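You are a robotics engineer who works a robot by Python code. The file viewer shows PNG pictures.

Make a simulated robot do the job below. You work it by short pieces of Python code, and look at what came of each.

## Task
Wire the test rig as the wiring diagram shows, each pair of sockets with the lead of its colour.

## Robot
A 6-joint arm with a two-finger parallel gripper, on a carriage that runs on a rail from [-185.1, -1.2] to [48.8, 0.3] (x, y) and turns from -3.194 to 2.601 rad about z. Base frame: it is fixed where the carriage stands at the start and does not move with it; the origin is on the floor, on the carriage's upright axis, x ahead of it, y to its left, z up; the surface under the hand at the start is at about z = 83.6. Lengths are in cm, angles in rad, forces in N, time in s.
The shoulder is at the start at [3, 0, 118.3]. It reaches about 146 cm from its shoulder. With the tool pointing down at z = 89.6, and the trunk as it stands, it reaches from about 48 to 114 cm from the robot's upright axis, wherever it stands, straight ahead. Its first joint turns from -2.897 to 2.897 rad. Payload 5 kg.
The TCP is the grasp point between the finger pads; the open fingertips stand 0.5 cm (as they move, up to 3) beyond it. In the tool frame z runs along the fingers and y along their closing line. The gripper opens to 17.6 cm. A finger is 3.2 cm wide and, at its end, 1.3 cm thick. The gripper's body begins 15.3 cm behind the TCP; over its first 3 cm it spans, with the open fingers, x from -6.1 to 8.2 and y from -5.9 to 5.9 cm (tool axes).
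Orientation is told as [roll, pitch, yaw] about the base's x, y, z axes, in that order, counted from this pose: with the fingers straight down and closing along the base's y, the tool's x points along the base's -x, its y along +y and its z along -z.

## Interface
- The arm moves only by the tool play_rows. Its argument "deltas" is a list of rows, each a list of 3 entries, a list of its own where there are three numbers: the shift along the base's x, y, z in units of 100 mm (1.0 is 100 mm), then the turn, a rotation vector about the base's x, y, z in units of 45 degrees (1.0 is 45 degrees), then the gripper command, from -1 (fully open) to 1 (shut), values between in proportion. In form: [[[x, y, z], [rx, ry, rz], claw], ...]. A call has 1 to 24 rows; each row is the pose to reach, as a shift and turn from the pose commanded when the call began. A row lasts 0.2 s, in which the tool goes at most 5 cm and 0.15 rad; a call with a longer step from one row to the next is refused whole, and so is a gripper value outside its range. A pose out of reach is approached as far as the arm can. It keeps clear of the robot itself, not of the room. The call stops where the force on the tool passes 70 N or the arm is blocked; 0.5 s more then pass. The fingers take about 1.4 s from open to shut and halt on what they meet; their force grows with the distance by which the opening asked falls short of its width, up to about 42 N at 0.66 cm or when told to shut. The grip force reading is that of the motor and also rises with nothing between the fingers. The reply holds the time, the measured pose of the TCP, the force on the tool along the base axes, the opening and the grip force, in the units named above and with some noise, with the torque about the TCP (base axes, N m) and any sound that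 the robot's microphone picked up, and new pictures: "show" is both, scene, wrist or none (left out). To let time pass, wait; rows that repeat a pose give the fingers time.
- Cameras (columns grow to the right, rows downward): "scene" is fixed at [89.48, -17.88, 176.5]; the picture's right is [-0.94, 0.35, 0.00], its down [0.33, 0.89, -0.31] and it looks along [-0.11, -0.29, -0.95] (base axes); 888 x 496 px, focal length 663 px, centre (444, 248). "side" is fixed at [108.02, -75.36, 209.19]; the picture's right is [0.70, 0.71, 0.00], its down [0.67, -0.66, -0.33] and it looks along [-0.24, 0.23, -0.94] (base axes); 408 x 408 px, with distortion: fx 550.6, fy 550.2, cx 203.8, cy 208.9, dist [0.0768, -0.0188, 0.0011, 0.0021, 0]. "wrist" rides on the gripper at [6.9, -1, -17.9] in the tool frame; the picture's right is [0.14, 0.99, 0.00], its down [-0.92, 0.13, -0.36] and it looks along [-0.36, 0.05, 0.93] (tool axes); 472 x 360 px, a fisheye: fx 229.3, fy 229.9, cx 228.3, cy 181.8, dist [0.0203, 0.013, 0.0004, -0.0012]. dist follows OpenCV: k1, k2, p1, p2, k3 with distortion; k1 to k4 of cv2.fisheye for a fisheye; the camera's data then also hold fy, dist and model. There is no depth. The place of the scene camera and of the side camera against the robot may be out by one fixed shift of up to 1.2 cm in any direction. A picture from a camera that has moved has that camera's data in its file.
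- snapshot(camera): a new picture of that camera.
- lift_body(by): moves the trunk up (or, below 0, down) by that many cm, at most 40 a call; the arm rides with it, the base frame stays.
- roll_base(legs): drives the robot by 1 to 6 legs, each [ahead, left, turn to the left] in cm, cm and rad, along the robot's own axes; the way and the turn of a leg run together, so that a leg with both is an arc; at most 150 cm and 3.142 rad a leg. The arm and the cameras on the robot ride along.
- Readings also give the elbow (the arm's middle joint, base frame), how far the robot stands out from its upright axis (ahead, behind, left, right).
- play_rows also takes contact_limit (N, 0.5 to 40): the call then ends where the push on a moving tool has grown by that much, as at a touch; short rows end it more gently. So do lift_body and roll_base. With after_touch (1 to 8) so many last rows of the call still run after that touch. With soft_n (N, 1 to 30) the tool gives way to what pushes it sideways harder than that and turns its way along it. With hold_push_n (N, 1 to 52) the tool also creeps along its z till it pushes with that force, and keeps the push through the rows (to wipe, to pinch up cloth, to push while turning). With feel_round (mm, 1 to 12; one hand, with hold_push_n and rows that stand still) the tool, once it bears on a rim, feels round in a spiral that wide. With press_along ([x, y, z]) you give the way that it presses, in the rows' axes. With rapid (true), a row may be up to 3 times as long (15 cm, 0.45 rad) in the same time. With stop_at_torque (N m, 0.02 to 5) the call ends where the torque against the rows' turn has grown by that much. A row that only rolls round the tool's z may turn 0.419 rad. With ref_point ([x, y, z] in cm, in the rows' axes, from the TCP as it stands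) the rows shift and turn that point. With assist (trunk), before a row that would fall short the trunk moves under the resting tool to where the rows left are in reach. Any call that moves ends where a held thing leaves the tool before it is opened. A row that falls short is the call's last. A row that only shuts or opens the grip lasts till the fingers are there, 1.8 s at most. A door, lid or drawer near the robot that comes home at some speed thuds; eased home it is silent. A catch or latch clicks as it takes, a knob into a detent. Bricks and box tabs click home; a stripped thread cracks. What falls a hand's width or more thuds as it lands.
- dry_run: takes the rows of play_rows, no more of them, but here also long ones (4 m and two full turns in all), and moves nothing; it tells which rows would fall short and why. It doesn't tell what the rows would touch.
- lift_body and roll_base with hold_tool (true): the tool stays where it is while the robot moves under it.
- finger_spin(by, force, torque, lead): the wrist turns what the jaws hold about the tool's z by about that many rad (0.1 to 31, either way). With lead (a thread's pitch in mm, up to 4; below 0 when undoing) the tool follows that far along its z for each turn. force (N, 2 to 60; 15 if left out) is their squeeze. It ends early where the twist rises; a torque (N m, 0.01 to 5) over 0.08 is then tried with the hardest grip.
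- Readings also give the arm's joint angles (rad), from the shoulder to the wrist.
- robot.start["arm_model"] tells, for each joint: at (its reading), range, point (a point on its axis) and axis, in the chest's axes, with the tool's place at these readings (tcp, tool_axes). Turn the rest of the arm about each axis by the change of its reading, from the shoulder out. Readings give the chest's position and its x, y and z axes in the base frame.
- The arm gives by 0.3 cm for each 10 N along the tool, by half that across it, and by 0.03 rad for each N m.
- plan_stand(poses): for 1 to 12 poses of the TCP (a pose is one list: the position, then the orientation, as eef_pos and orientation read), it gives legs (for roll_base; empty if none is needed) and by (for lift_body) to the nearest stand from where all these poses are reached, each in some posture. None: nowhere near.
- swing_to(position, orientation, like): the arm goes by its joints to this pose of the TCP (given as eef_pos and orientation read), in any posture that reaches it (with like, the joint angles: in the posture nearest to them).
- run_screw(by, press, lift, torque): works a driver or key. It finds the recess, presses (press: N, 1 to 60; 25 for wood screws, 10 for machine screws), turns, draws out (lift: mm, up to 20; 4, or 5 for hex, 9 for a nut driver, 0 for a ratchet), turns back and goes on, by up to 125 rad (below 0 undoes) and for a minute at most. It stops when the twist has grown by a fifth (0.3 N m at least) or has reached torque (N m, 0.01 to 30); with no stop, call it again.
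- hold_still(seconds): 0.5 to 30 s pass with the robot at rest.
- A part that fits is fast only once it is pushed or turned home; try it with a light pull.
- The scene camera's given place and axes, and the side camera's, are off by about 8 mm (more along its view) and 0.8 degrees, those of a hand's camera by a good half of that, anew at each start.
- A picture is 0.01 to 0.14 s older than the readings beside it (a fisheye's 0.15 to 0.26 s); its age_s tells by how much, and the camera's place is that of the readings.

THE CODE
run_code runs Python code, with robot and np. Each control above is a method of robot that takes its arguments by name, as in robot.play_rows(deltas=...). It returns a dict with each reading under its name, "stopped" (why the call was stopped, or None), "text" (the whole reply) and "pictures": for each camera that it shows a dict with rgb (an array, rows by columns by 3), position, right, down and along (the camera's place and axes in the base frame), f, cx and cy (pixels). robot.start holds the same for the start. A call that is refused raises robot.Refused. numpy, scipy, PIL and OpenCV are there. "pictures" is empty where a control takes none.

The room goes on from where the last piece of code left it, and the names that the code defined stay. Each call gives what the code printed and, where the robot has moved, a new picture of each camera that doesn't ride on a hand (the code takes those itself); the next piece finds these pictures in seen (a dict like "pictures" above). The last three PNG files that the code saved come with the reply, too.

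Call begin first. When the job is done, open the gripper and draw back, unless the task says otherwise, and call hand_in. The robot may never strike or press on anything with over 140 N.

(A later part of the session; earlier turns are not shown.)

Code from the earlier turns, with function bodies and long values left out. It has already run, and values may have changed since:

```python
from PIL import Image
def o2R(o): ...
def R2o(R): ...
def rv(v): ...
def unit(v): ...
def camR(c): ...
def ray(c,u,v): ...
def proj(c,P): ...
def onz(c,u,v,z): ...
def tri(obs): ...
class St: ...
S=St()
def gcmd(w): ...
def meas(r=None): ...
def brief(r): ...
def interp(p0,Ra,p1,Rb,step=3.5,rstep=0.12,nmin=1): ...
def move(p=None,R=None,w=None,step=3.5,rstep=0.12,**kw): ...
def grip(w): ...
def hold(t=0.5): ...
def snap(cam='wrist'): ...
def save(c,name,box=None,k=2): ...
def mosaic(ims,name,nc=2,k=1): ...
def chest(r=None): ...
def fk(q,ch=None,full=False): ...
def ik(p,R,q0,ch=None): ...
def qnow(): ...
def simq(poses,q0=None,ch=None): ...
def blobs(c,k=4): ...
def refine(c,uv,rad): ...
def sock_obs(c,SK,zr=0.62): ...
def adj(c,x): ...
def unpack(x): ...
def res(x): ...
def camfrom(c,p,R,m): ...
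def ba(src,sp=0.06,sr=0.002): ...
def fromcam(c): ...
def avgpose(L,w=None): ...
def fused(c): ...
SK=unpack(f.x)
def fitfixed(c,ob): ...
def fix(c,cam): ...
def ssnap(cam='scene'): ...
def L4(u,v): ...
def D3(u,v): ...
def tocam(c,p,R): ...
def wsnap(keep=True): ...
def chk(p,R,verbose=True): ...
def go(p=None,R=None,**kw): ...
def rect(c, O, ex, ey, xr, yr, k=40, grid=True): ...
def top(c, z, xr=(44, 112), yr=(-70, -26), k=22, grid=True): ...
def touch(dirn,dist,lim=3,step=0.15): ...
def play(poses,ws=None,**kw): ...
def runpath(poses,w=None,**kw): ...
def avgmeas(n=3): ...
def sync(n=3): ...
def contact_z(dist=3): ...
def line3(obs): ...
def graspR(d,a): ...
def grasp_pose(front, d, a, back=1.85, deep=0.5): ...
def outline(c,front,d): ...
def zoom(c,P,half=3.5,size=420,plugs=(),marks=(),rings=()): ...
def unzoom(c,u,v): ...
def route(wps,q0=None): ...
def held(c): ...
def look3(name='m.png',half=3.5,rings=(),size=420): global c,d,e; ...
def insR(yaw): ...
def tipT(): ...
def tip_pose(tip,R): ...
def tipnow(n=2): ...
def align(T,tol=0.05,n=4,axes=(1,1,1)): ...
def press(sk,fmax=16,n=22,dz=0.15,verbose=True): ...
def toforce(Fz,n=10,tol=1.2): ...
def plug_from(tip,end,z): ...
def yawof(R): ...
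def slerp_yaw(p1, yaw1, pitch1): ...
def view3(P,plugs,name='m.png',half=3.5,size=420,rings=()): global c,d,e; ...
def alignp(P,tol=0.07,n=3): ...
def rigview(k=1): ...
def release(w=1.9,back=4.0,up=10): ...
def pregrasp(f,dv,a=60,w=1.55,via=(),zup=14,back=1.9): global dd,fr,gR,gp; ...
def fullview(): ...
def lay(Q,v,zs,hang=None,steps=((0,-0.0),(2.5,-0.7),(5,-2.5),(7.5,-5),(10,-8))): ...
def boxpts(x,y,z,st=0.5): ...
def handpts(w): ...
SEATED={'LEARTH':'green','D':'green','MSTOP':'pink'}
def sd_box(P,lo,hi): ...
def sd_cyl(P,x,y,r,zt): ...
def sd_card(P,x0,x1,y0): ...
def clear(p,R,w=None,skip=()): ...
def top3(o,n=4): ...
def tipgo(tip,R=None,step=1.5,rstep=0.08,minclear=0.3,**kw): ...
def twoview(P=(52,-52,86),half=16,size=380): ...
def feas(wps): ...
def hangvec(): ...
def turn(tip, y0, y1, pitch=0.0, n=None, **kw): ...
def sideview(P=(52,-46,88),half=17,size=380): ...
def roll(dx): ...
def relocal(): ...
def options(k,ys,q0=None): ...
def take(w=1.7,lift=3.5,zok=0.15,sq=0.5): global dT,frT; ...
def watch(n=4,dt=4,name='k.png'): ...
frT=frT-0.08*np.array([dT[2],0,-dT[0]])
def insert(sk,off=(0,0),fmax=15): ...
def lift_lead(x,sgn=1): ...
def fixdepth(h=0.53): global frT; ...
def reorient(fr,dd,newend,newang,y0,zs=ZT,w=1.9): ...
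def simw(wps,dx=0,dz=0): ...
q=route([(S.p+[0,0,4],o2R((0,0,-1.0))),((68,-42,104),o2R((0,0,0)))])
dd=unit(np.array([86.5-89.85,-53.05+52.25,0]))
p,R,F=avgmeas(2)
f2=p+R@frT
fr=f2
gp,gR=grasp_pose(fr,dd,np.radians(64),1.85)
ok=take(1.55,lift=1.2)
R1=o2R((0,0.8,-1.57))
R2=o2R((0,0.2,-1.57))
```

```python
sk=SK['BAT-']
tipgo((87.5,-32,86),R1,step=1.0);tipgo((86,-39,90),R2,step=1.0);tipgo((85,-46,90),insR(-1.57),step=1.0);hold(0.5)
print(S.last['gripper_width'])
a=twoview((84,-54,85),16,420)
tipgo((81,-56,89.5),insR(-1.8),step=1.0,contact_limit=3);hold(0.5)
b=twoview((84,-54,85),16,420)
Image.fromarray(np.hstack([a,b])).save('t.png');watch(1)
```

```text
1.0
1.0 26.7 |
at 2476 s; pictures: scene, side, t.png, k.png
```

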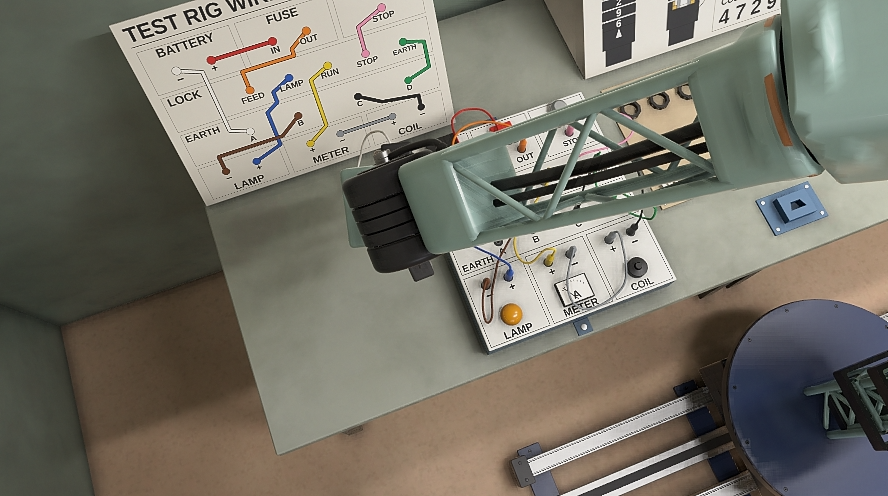

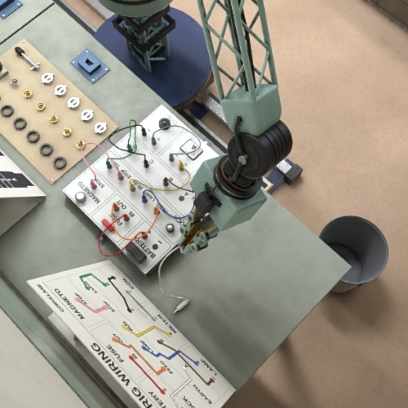

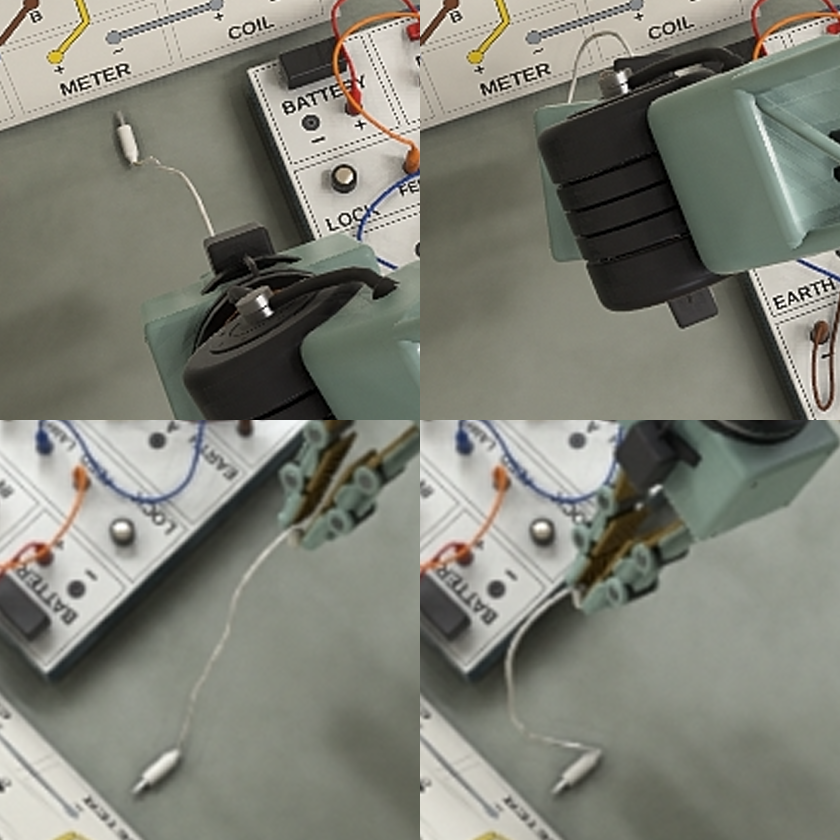

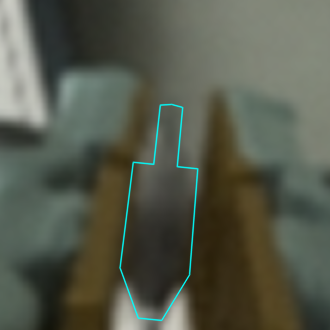

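```python
tipgo(sk+[3,0,4.5],step=1.0,contact_limit=3);tipgo(sk+[0,0,3.5],step=0.7,contact_limit=3)
tipgo(sk+[0,0,1.5],step=0.6,contact_limit=3);hold(1)
Image.fromarray(np.hstack([zoom(ssnap(),(80,-61,84),12,520),zoom(ssnap('side'),(80,-61,84),12,520)])).save('t.png')
look3(rings=[sk],half=4)
```

```text
at 2483 s; pictures: scene, side, t.png, m.png
```

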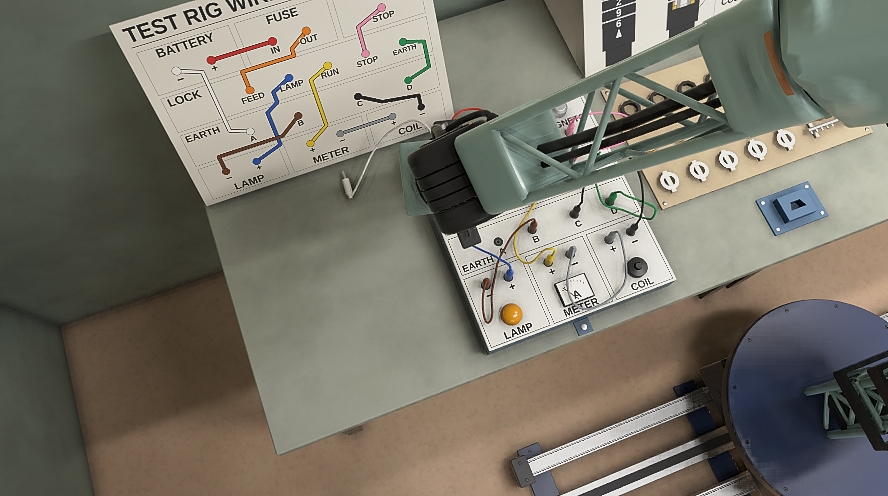

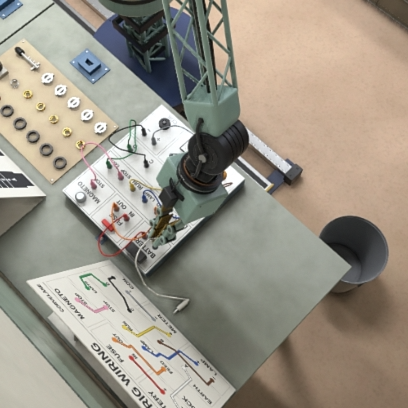

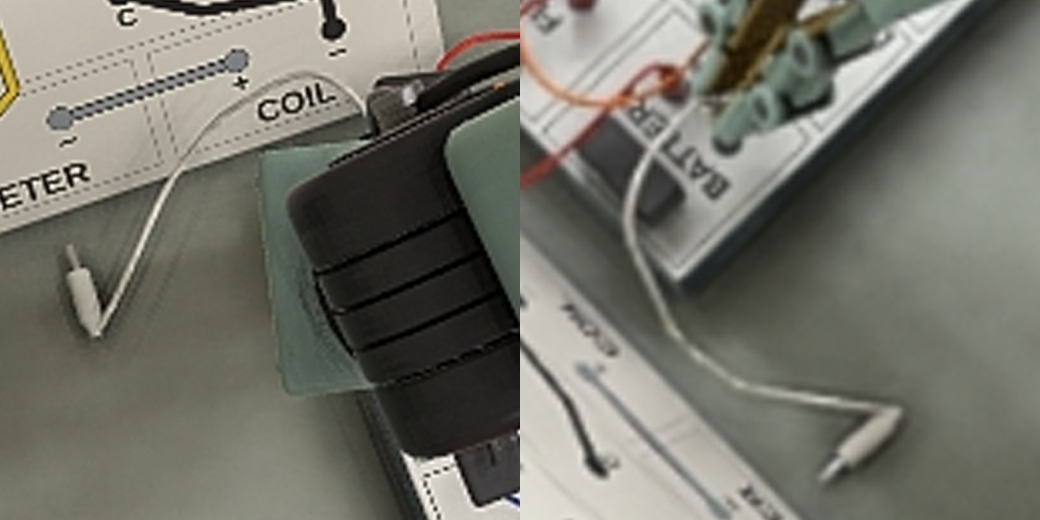

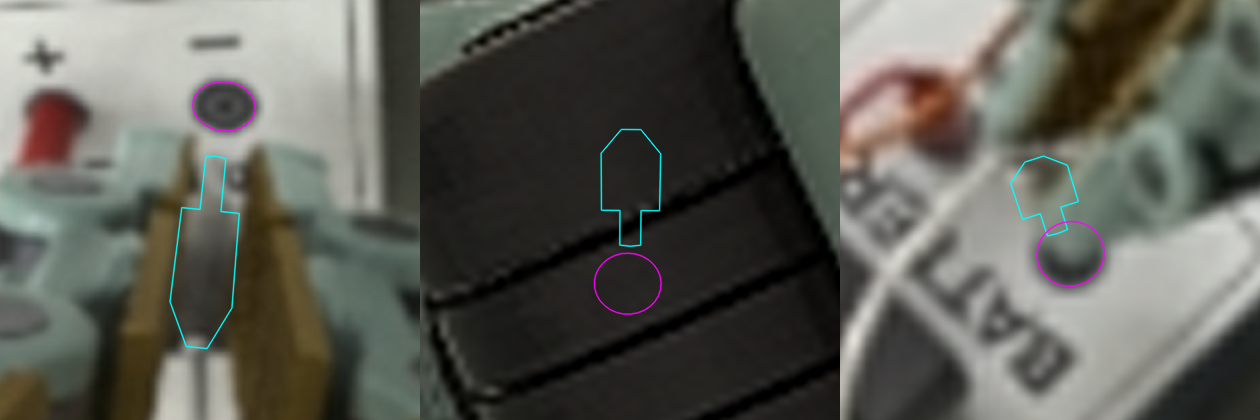

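```python
ok=insert(sk);print(ok)
look3(rings=[sk],half=4)
```

```text
aligned [-0.003  0.005 -0.   ] [-0.004 -0.002 -1.   ] [-0.205 -0.01  -0.25 ]
touch True [ 0.039  0.093 -0.632] [-2.045 -0.6   -0.085]
SOUND heard snap
[[ 0.03  0.12 -0.65 -0.29  0.12  2.67]
 [ 0.08  0.08 -1.45 -0.8  -0.64  6.88]
 [ 0.12  0.12 -1.6  -1.27  0.43  7.62]
 [ 0.13  0.05 -1.6  -0.67 -1.02 12.01]
 [ 0.09  0.07 -1.63 -2.27 -0.43 15.12]]
snap at -1.5706964162803985 torque [-0.285  0.113] if all on plug [-0.337  0.142] w 1.0
True
at 2506 s; pictures: scene, side, m.png
```

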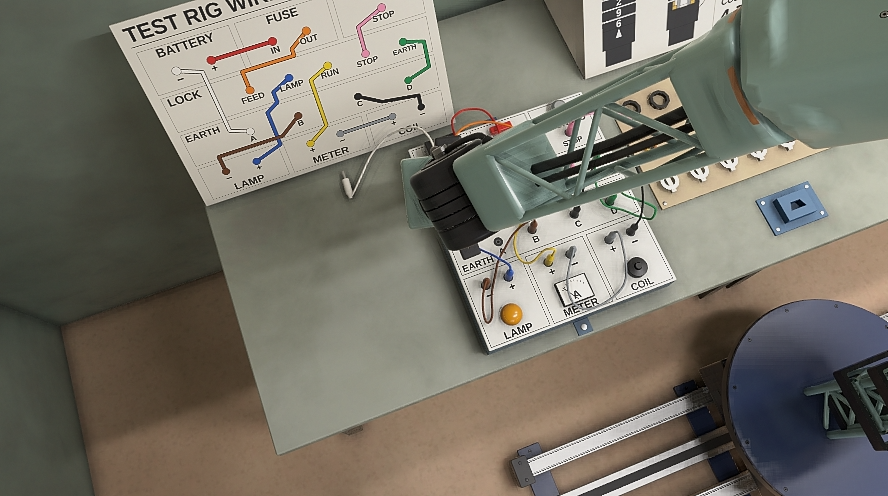

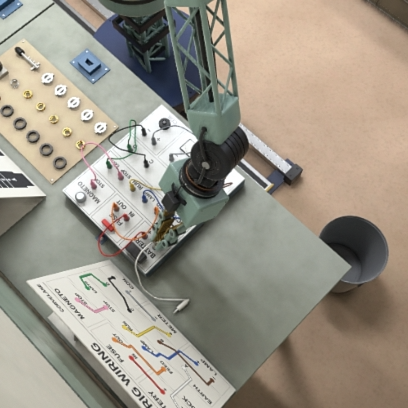

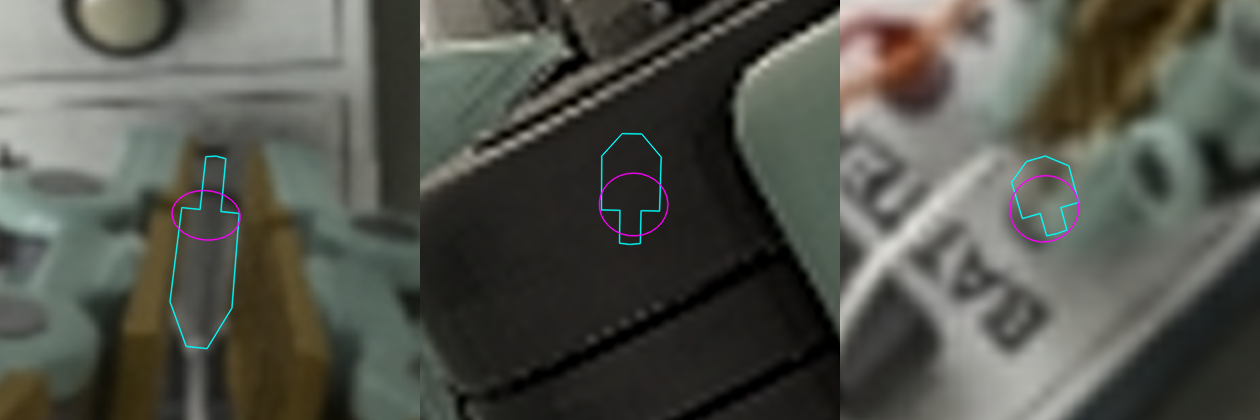

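```python
release(1.6);SEATED['BAT-']='white'
go(S.p+[0,2,4],o2R((0,0,-1.7)));go((66,-44,106),o2R((0,0,-0.3)));go((66,-42,106),o2R((0,0,1.2)));hold(1)
d=ssnap();e=ssnap('side')
mosaic([top(d,80.55,(72,92),(-72,-54),34),top(e,80.55,(72,92),(-72,-54),34)],'m.png',2)
```

```text
t 2517.3 p [75.14, -53.88, 101.45] o [-0.004, -0.46, -1.795] F [-0.3, -0.3, -0.3] T [0.03, -0.01, -0.02] w 1.59 gf 0.0 stop None
at 2526 s; pictures: scene, side, m.png
```

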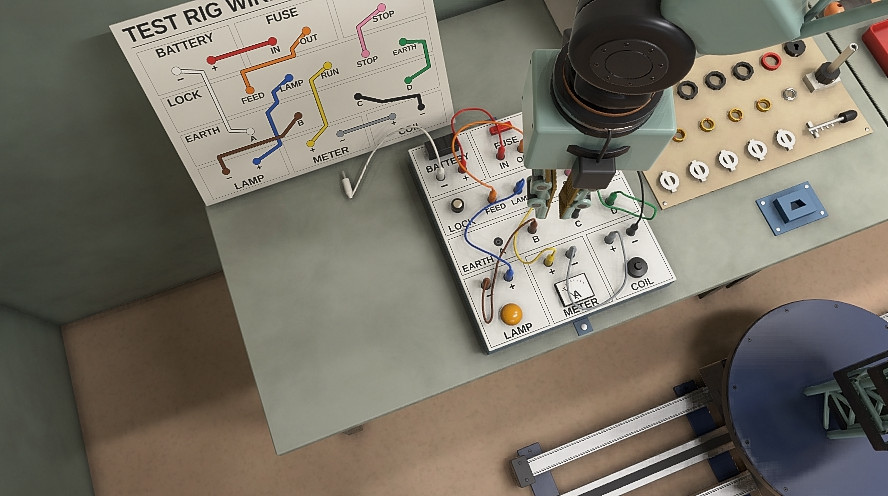

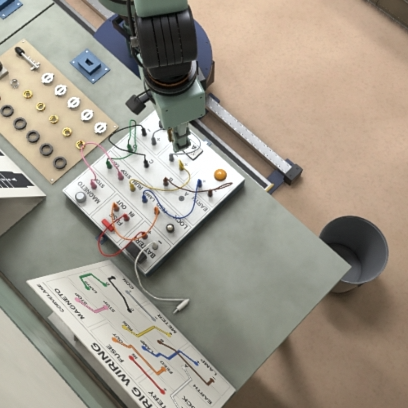

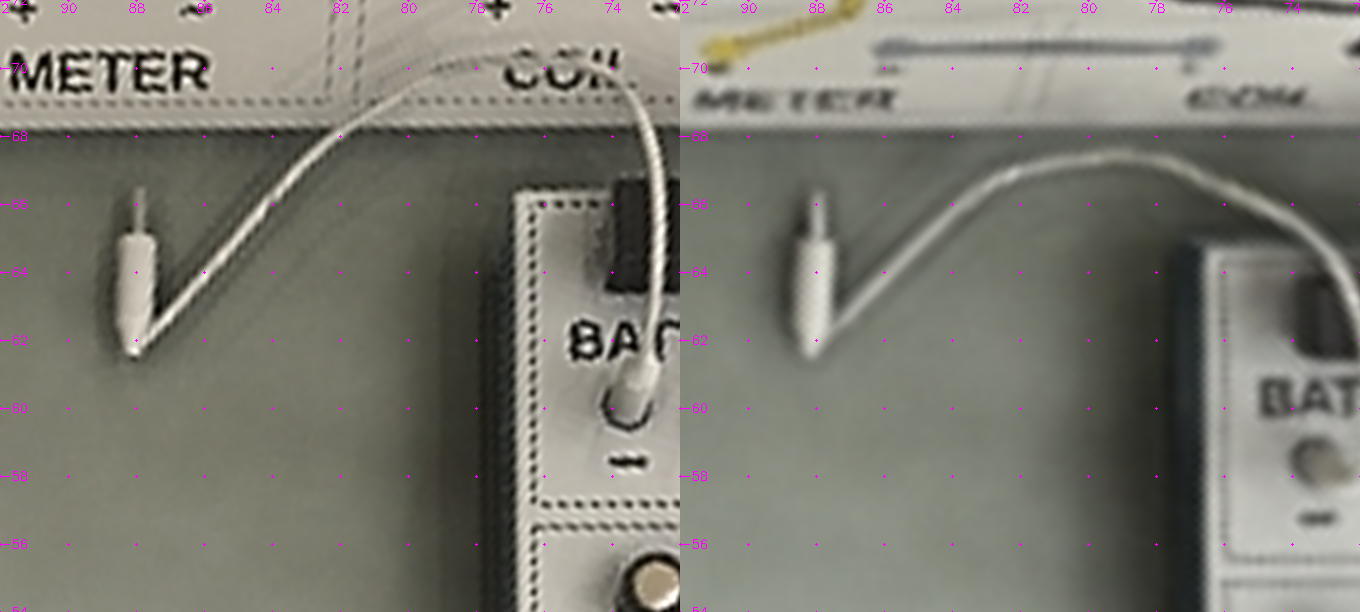

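```python
fr=np.array([88.0,-65.05,80.55]);dd=unit(np.array([-0.03,-1,0]));psi=np.arctan2(-dd[1],-dd[0]);print(dd,psi)
R=o2R((0,0,psi));P1=np.r_[(fr-dd*0.15)[:2],83.1]
print(top3(clear(P1,R,1.7),3))
nd=np.array([np.cos(np.radians(-75)),np.sin(np.radians(-75)),0]);R2=o2R((0,0,np.radians(105)));tail=np.array([94.6,-57.5,80.55]);P2=np.r_[(tail+nd*3.3)[:2],83.6]
p_,R_=grasp_pose(tail+nd*3.45,nd,np.radians(63),1.7);print(top3(clear(p_,R_,1.55),3))
print(route([(P1+[0,0,20],R),(P1,R),(P2,R2),(P2+[0,4,18],R2),(p_+[0,0,14],R_),(p_,R_)]))
assert top3(clear(P1,R,1.7),1)[0][1]>1.0
grip(1.7);go(P1+[0,2,20],R);go(P1+[0,0,3],step=1.2,contact_limit=3);alignp(P1)
r=move(P1+[0,0,1.3],step=0.4,contact_limit=3);alignp(P1)
view3(fr,[(fr,dd)],half=4)
```

```text
[-0.03 -1.    0.  ] 1.5408053219380187
[('card', 1.85), ('rig', 7.05), ('battery', 9.76)]
[('table_body', 4.52), ('card', 7.8), ('rig_body', 7.84)]
{'ok': True, 'marg': array([2.209, 0.71 , 0.521, 0.991, 0.651, 0.585]), 'dq': np.float64(0.26190526132890657), 'q5': np.float64(0.6340217740605096), 'q': array([ 0.331,  1.204,  1.449, -1.871,  0.882, -0.527])}
at 2547 s; pictures: scene, side, m.png
```

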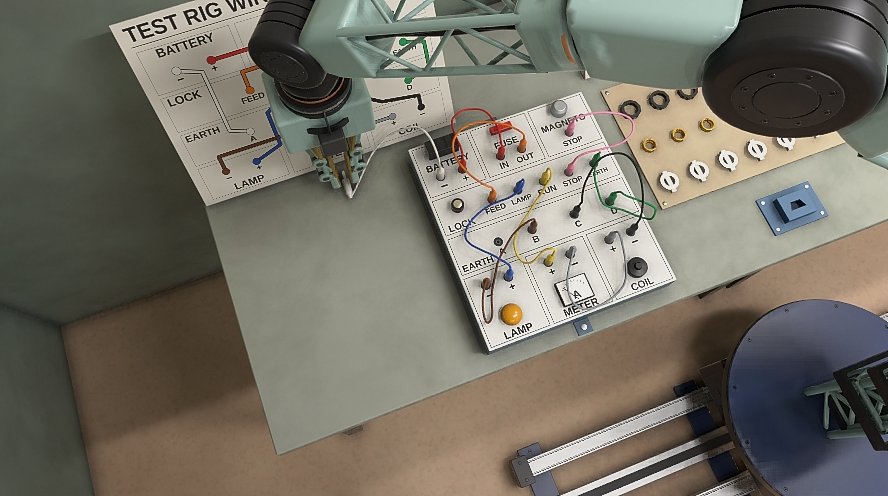

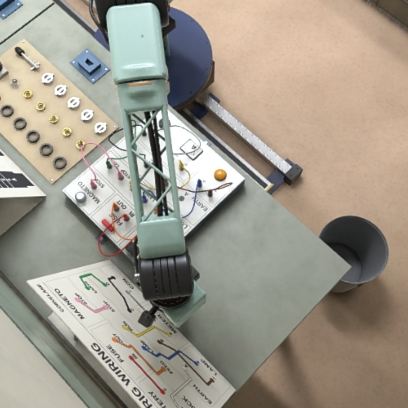

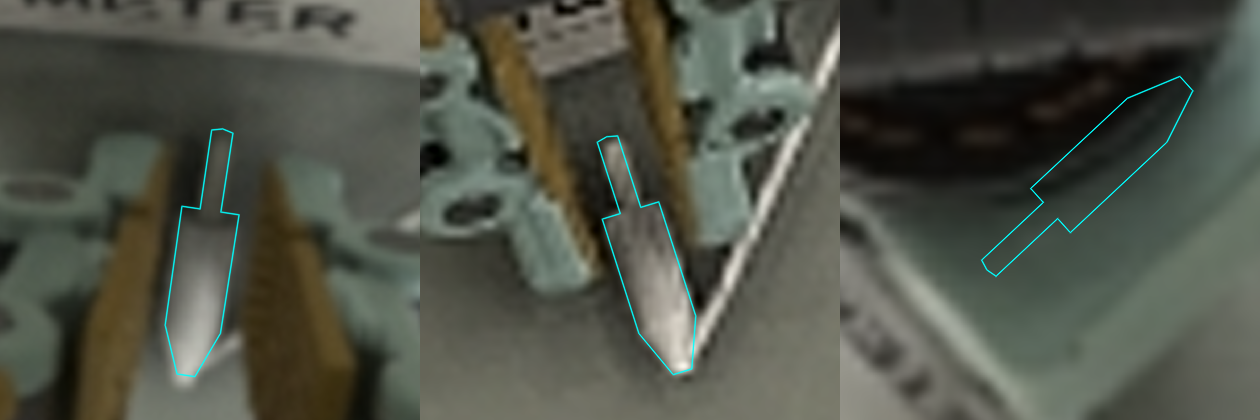

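```python
r=touch((0,0,-1),1.3,lim=2,step=0.1);p,Rm,F=avgmeas(2);print(bool(r['stopped']),p,F)
assert p[2]<83.3
r=grip(0.62);r=hold(0.5);brief(r);assert 0.9<r['gripper_width']<1.2
r=move(S.p+[0,0,0.45],step=0.15);r=hold(0.5);brief(r);assert r['gripper_width']>0.9
P2[2]=S.p[2]
r=move(P2,R2,step=0.5,rstep=0.07,contact_limit=3);brief(r);assert not r['stopped']
r=move(np.r_[P2[:2],83.12],step=0.15,contact_limit=3);brief(r);hold(1.5)
save(zoom(ssnap(),(86,-60,81),13,520),'t.png',k=1.4)
```

```text
False [ 88.107 -64.949  83.198] [-0.03 -0.19 -0.07]
t 2552.7 p [88.13, -65.07, 83.27] o [-0.003, -0.001, 1.542] F [-0.5, 1.0, 0.3] T [0.03, -0.02, 0.0] w 1.0 gf 25.6 stop None mean force: [0.19, -0.21, -0.57]
t 2554.3 p [88.06, -64.85, 83.54] o [-0.003, -0.001, 1.542] F [0.3, 0.0, -0.5] T [-0.03, -0.03, -0.02] w 1.0 gf 25.4 stop None mean force: [-0.08, 0.54, 0.05]
t 2558.2 p [95.62, -60.81, 83.52] o [-0.001, -0.001, 1.835] F [-0.6, 0.1, -0.4] T [0.01, -0.01, 0.0] w 1.0 gf 25.1 stop None
t 2559.0 p [95.42, -60.8, 83.18] o [-0.002, -0.001, 1.835] F [0.5, 0.5, -0.9] T [-0.02, 0.0, 0.0] w 1.0 gf 26.0 stop None
at 2560 s; pictures: scene, side, t.png
```

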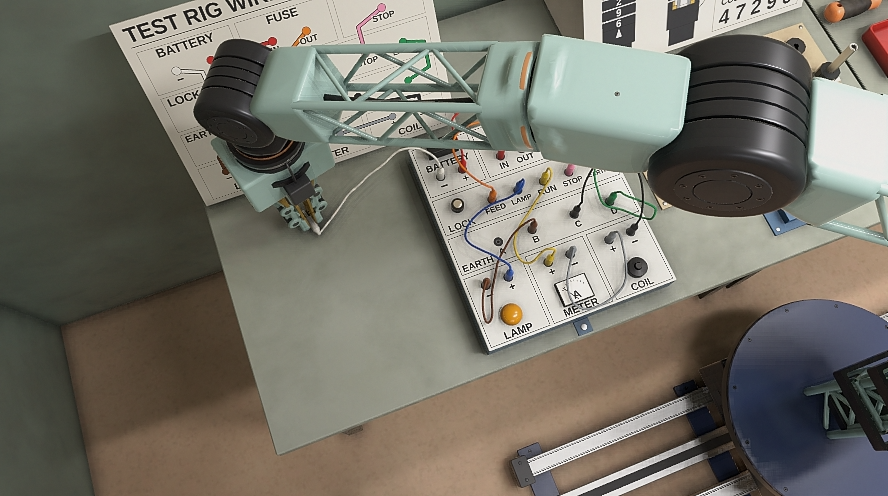

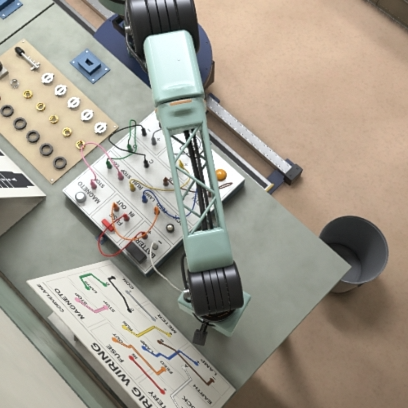

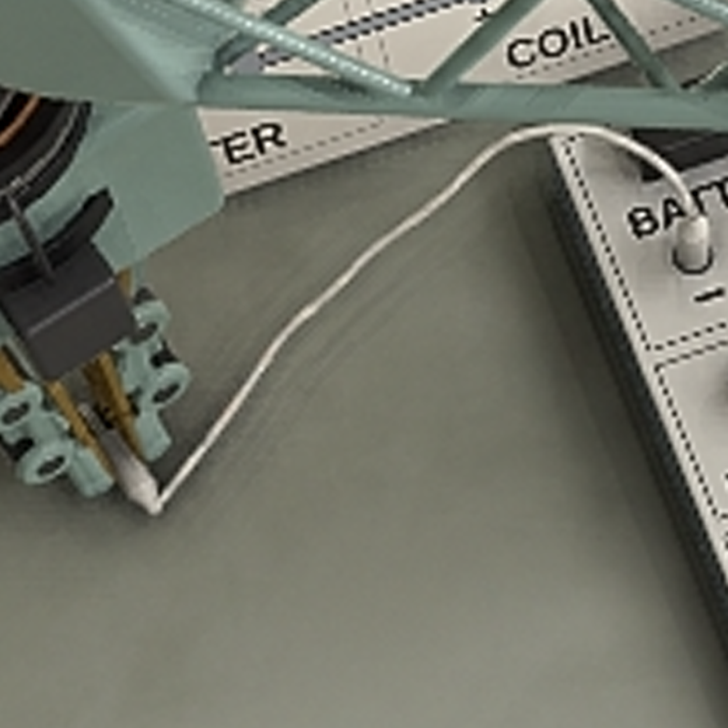

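```python
tail=np.array([96.4,-59.8,80.55]);P2=np.r_[(tail+nd*3.3)[:2],83.4]
p_,R_=grasp_pose(tail+nd*3.45,nd,np.radians(63),1.7);print(top3(clear(p_,R_,1.55),3),top3(clear(P2,R2,1.9),2))
q=route([(P2,R2),(P2+[-3,6,16],R2),(p_+[0,0,12],R_),(p_,R_)]);print(q);assert q['ok'] and q['marg'].min()>0.2
move(S.p+[0,0,0.3],step=0.15)
r=move(P2,R2,step=0.3,contact_limit=2.5);brief(r);assert not r['stopped']
r=move(np.r_[P2[:2],83.12],step=0.15,contact_limit=3);hold(1.5)
grip(1.9);hold(1);r=move(S.p+[0,0,4],step=0.7,contact_limit=3);assert not r['stopped']
go(S.p+[-4,8,13],step=2);go((78,-46,104),o2R((0,0,1.57)));hold(1)
d=ssnap();e=ssnap('side')
mosaic([top(d,80.55,(87,102),(-68,-54),45),top(e,80.55,(87,102),(-68,-54),45)],'m.png',2)
```

```text
[('table_body', 4.52), ('card', 5.71), ('rig_body', 9.44)] [('card', 3.32), ('rig', 15.9)]
{'ok': False, 'marg': array([ 2.273, -0.158, -1.138,  1.994,  0.077,  0.55 ]), 'dq': np.float64(0.4349453164135611), 'q5': np.float64(1.227), 'q': array([ 0.348,  2.217, -1.044, -0.868,  1.269, -2.231])}
Traceback (most recent call last):
  File "code135", line 3, in <module>
    q=route([(P2,R2),(P2+[-3,6,16],R2),(p_+[0,0,12],R_),(p_,R_)]);print(q);assert q['ok'] and q['marg'].min()>0.2
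                                                                                  ^^^^^^^^^^^^^^^^^^^^^^^^^^^^^^^
AssertionError
at 2560 s; pictures: none, as the robot has not moved
```

```python
tail=np.array([96.3,-59.0,80.55]);P2=np.r_[(tail+nd*3.3)[:2],83.4]
p_,R_=grasp_pose(tail+nd*3.45,nd,np.radians(63),1.7)
for w in ([(P2,R2)],[(P2,R2),(P2+[0,0,3],R2)],[(P2,R2),(P2+[0,0,3],R2),(P2+[-8,10,12],R2),(p_+[0,0,10],R_),(p_,R_)]):
    q=route(w);print(q)
assert q['ok'] and q['marg'].min()>0.15
move(S.p+[0,0,0.3],step=0.15)
r=move(P2,R2,step=0.3,contact_limit=2.5);brief(r);assert not r['stopped']
r=move(np.r_[P2[:2],83.12],step=0.15,contact_limit=3);hold(1.5)
grip(1.9);hold(1);r=move(S.p+[0,0,3],step=0.7,contact_limit=3);assert not r['stopped']
go(P2+[-8,10,12],step=2);go((78,-44,104),o2R((0,0,1.57)));hold(1)
d=ssnap();e=ssnap('side')
mosaic([top(d,80.55,(87,102),(-68,-54),45),top(e,80.55,(87,102),(-68,-54),45)],'m.png',2)
```

```text
{'ok': False, 'marg': array([2.278, 0.536, 0.111, 2.86 , 0.535, 0.581]), 'dq': np.float64(0.4176826965617326), 'q5': np.float64(1.227), 'q': array([ 0.584,  1.523,  0.146,  0.   ,  1.472, -2.42 ])}
{'ok': False, 'marg': array([2.278, 0.536, 0.103, 2.86 , 0.504, 0.581]), 'dq': np.float64(0.4176826965617326), 'q5': np.float64(1.227), 'q': array([ 0.584,  1.5  ,  0.138,  0.   ,  1.503, -2.42 ])}
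{'ok': False, 'marg': array([ 2.278, -0.163, -1.148,  1.991, -0.112,  0.543]), 'dq': np.float64(0.4176826965617326), 'q5': np.float64(1.227), 'q': array([ 0.34 ,  2.223, -1.055, -0.871,  1.279, -2.231])}
Traceback (most recent call last):
  File "code136", line 5, in <module>
    assert q['ok'] and q['marg'].min()>0.15
           ^^^^^^^^^^^^^^^^^^^^^^^^^^^^^^^^
AssertionError
at 2560 s; pictures: none, as the robot has not moved
```

```python
nd=np.array([np.cos(np.radians(-71)),np.sin(np.radians(-71)),0]);R2=o2R((0,0,np.radians(109)))
tail=np.array([96.2,-54.0,80.55]);P2=np.r_[(tail+nd*3.3)[:2],83.4]
p_,R_=grasp_pose(tail+nd*3.45,nd,np.radians(63),1.7);print(top3(clear(p_,R_,1.55),3))
q=route([(P2,R2),(P2+[0,0,3],R2),(P2+[-8,8,12],R2),(p_+[0,0,10],R_),(p_,R_)]);print(q)
assert q['ok'] and q['marg'].min()>0.15
move(S.p+[0,0,0.3],step=0.15)
r=move(P2,R2,step=0.3,contact_limit=2.5);brief(r);assert not r['stopped']
r=move(np.r_[P2[:2],83.12],step=0.15,contact_limit=3);hold(1.5)
grip(1.9);hold(1);r=move(S.p+[0,0,3],step=0.7,contact_limit=3);assert not r['stopped']
go(P2+[-8,8,12],step=2);go((76,-44,104),o2R((0,0,1.57)));hold(1)
d=ssnap();e=ssnap('side')
mosaic([top(d,80.55,(87,102),(-63,-49),45),top(e,80.55,(87,102),(-63,-49),45)],'m.png',2)
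```

```text
[('table_body', 4.52), ('rig_body', 8.25), ('lamp', 9.89)]
{'ok': True, 'marg': array([2.281, 0.708, 0.529, 0.93 , 0.765, 0.552]), 'dq': np.float64(0.2792398678377179), 'q5': np.float64(0.5403896281686362), 'q': array([ 0.301,  1.194,  1.487, -1.932,  0.874, -0.487])}
t 2564.5 p [97.13, -57.19, 83.42] o [-0.001, 0.002, 1.898] F [-0.6, -0.2, -0.5] T [-0.01, -0.05, -0.01] w 1.0 gf 25.6 stop None
at 2574 s; pictures: scene, side, m.png
```

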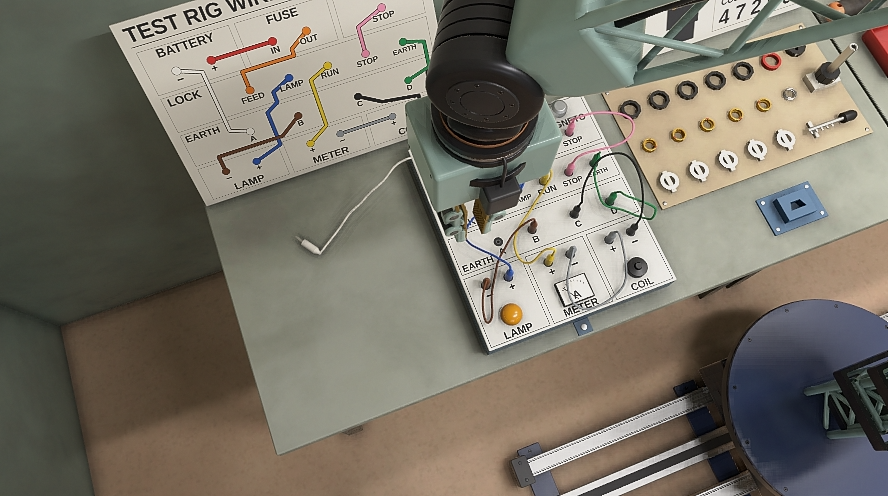

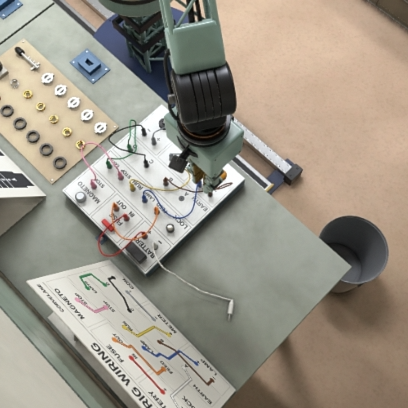

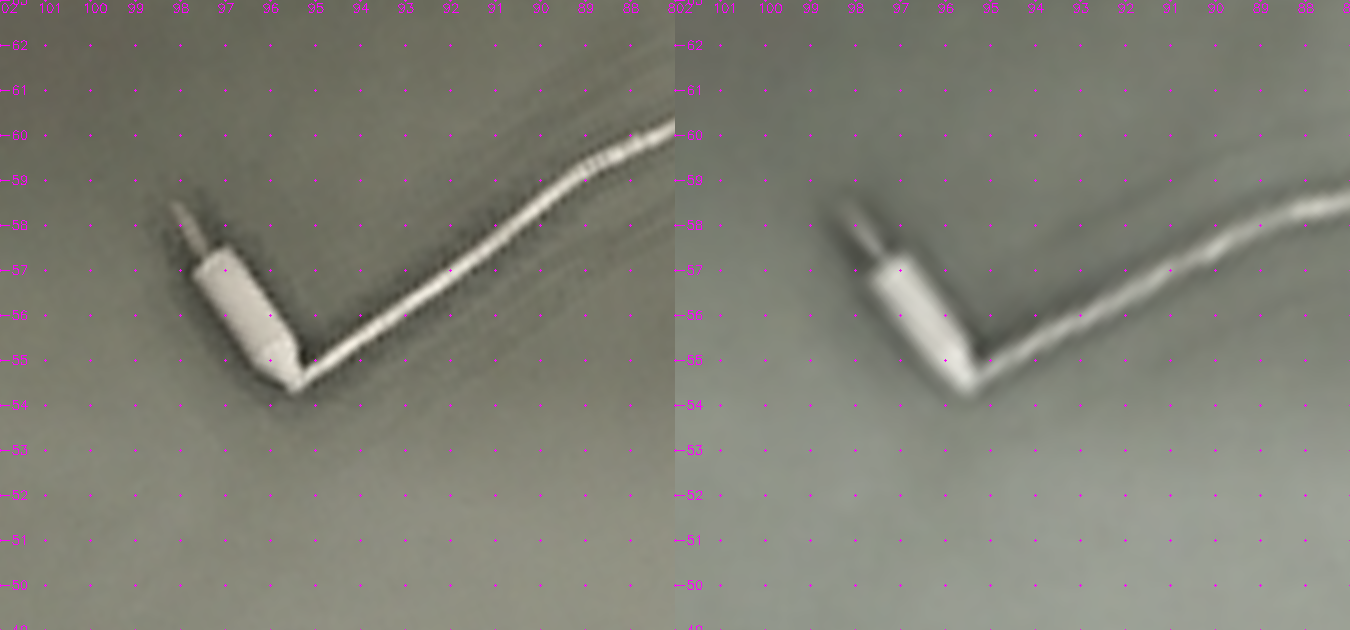

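```python
f=(97.32,-57.2,80.55);dv=(0.57,-0.82,0)
p_,R_=grasp_pose(f,dv,np.radians(63),1.75);print(R2o(R_),top3(clear(p_,R_,1.55),4))
via=[((88,-48,102),o2R((0,0.7,1.9)))]
q=route(via+[(p_+[0,0,12],R_),(p_,R_)]);print(q)
assert q['ok'] and q['marg'].min()>0.15 and top3(clear(p_,R_,1.55),1)[0][1]>1.5
pregrasp(f,dv,63,1.55,via=via,back=1.75,zup=12)
```

```text
[0.    1.1   2.178] [('LAMP-', 4.04), ('rig_body', 4.37), ('table_body', 4.52), ('lamp', 5.45)]
{'ok': True, 'marg': array([2.319, 0.913, 0.841, 0.444, 1.143, 0.89 ]), 'dq': np.float64(0.2583422483603537), 'q5': np.float64(0.5477590441881898), 'q': array([ 0.379,  1.147,  1.662, -2.419,  0.834, -0.245])}
[0.    1.1   2.178] [ 0.379  1.147  1.662 -2.419  0.834 -0.245] 0.4435342048140982 0.2583422483603537
at 2583 s; pictures: scene, side, m.png
```

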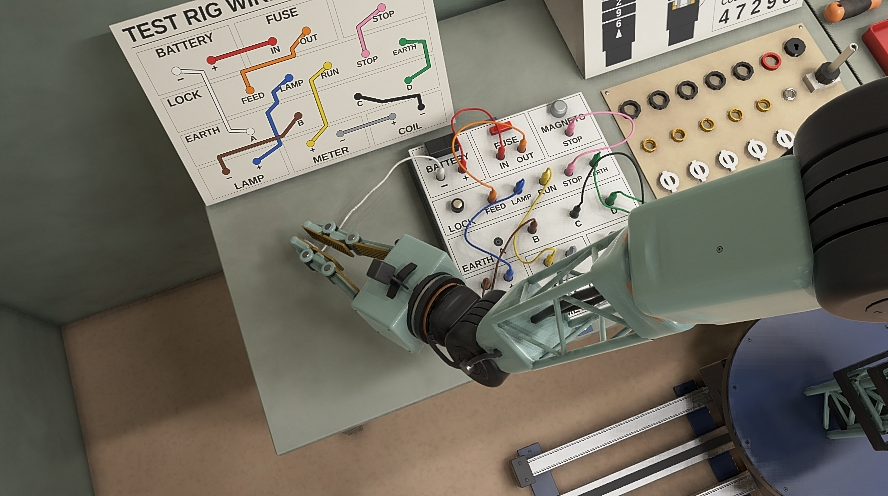

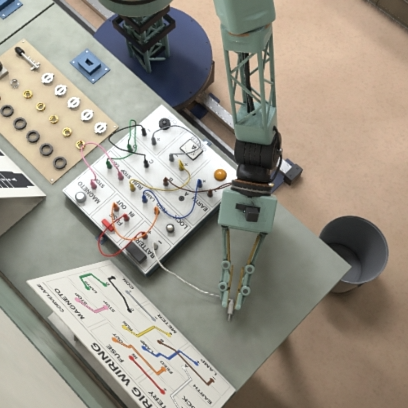

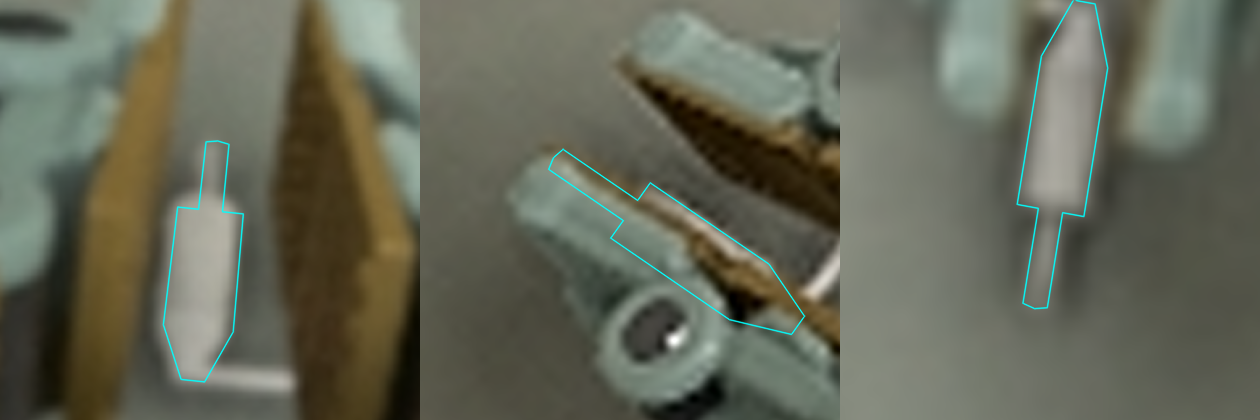

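```python
ok=take(1.55,lift=1.2);print(ok)
if ok: watch(2,3);fixdepth()
options('A',[1.5,1.65,1.8])
```

```text
touch True [ 0.05   0.023 -0.068] along 0.009509964112791258 [ 0.035 -0.06   0.525]
t 2594.9 p [95.29, -54.29, 82.77] o [0.008, 1.104, 2.186] F [1.0, 0.5, -0.3] T [0.01, -0.01, 0.01] w 1.02 gf 26.7 stop None mean force: [-0.07, 0.33, 0.3]
[-0.257  0.     4.186] [0.451 0.    0.892] [-0.095 -0.015  0.175]
t 2598.7 p [95.27, -54.26, 83.89] o [0.008, 1.102, 2.186] F [-0.7, 0.2, -0.9] T [0.02, 0.0, 0.03] w 1.02 gf 26.7 stop None
True
1.02 26.4 | 1.02 25.7 | depth was 0.6042547640604782 back 1.7798954296517984 gap 0.3356770279191957
A 1.5 [('rig', 0.31), ('lock', 1.61), ('B', 1.93), ('FEED', 2.05)]
A 1.65 [('rig', 0.31), ('FEED', 1.8), ('lock', 2.03), ('B', 2.27)]
A 1.8 [('rig', 0.31), ('FEED', 1.44), ('lock', 2.41), ('B', 2.71)]
at 2603 s; pictures: scene, side, k.png
```

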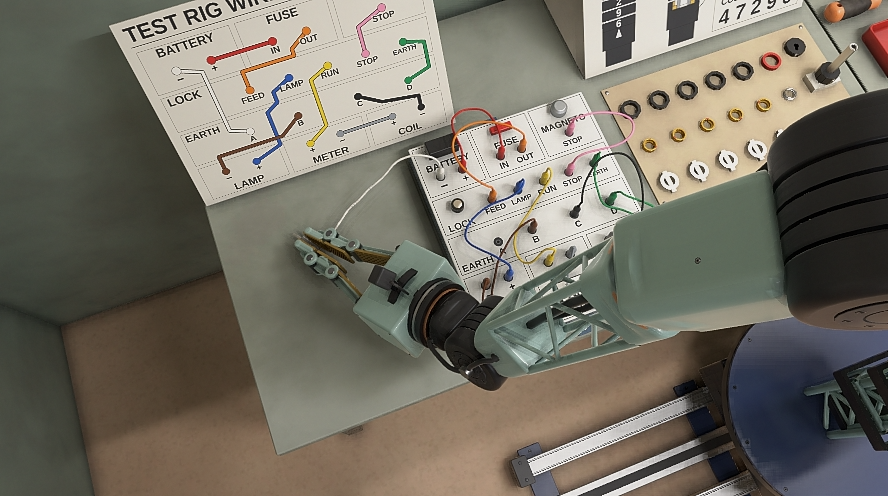

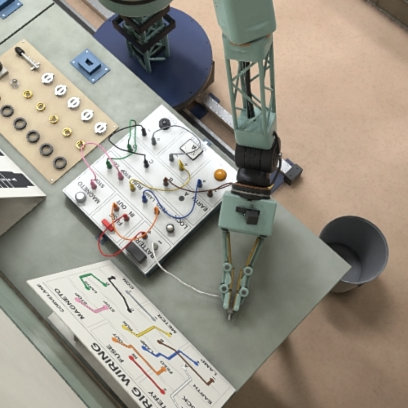

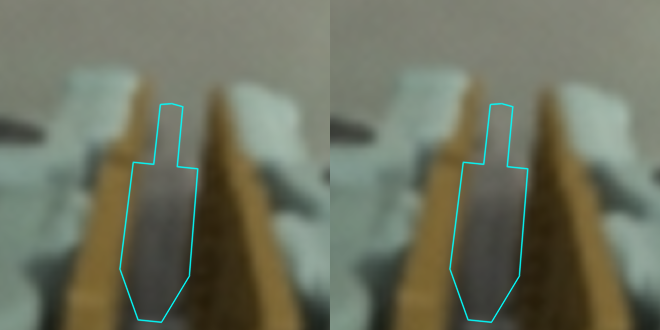

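```python
sk=SK['A']
Ra=o2R((0,1.0,1.9));Rb=o2R((0,0.4,1.5))
wp=[((93,-58,89),Ra),((85,-57,97),Rb),((75,-56,101),o2R((0,-0.1,1.1))),((68,-56,100),insR(0.8)),((66,-52,96),insR(0.9)),((69.7,-46.5,92),insR(1.3)),(sk+[0,0,5],insR(1.65)),(sk-[0,0,1.6],insR(1.65))]
q=feas(wp);print(q);assert q['ok'] and q['marg'].min()>0.1
for t,R in wp[:4]: tipgo(t,R,contact_limit=3)
hold(1);a=twoview((72,-55,92),16,420)
tipgo(*wp[4],contact_limit=3);hold(1);b=twoview((72,-55,92),16,420)
Image.fromarray(np.hstack([a,b])).save('t.png');print(S.last['gripper_width'])
```

```text
{'ok': True, 'marg': array([1.948, 0.926, 0.896, 0.452, 0.819, 0.388]), 'dq': np.float64(0.26114554374577326), 'q5': np.float64(0.6441688752379817), 'q': array([ 0.749,  1.015,  1.391,  0.346,  1.118, -2.614])}
1.02
at 2626 s; pictures: scene, side, t.png
```

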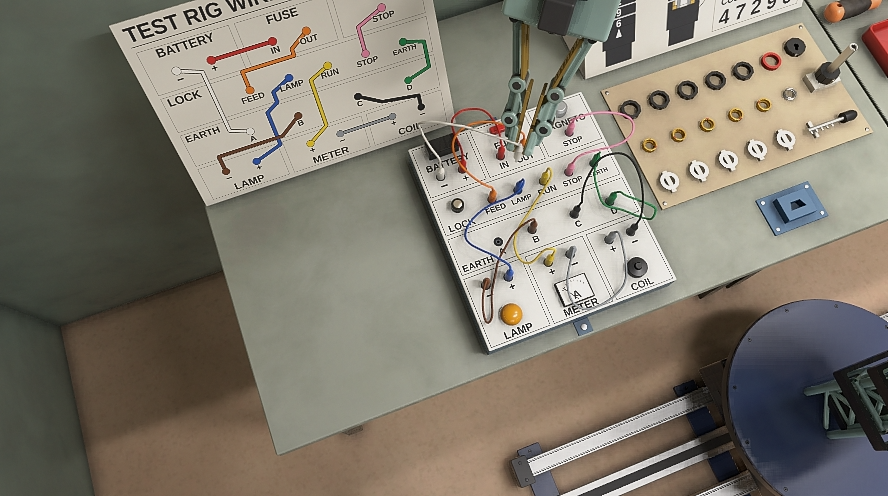

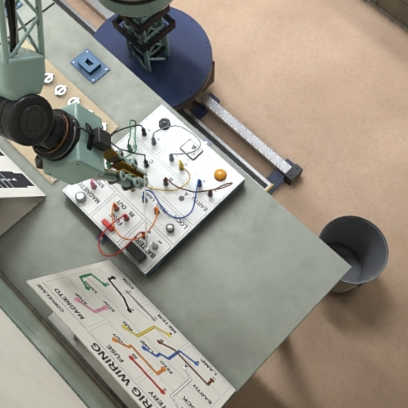

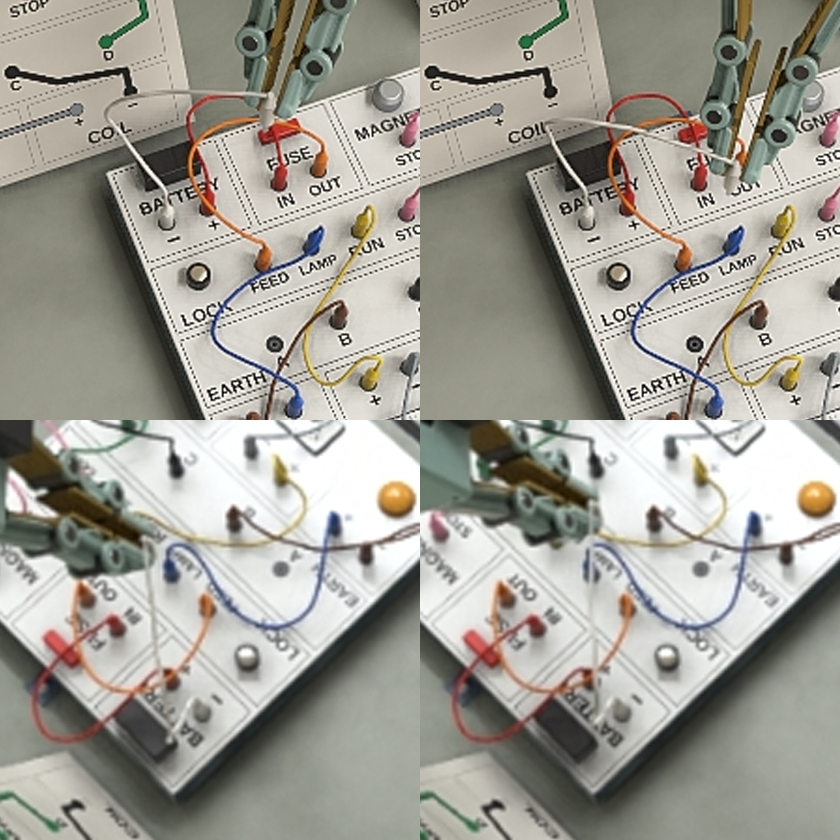

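```python
tipgo((69.7,-46.5,92),insR(1.3),contact_limit=3);tipgo(sk+[0,0,5],insR(1.65),step=0.8,contact_limit=3)
tipgo(sk+[0,0,1.5],step=0.6,contact_limit=3);hold(1)
Image.fromarray(np.hstack([zoom(ssnap(),(71,-50,86),12,520),zoom(ssnap('side'),(71,-50,86),12,520)])).save('t.png')
look3(rings=[sk],half=4)
```

```text
at 2635 s; pictures: scene, side, t.png, m.png
```

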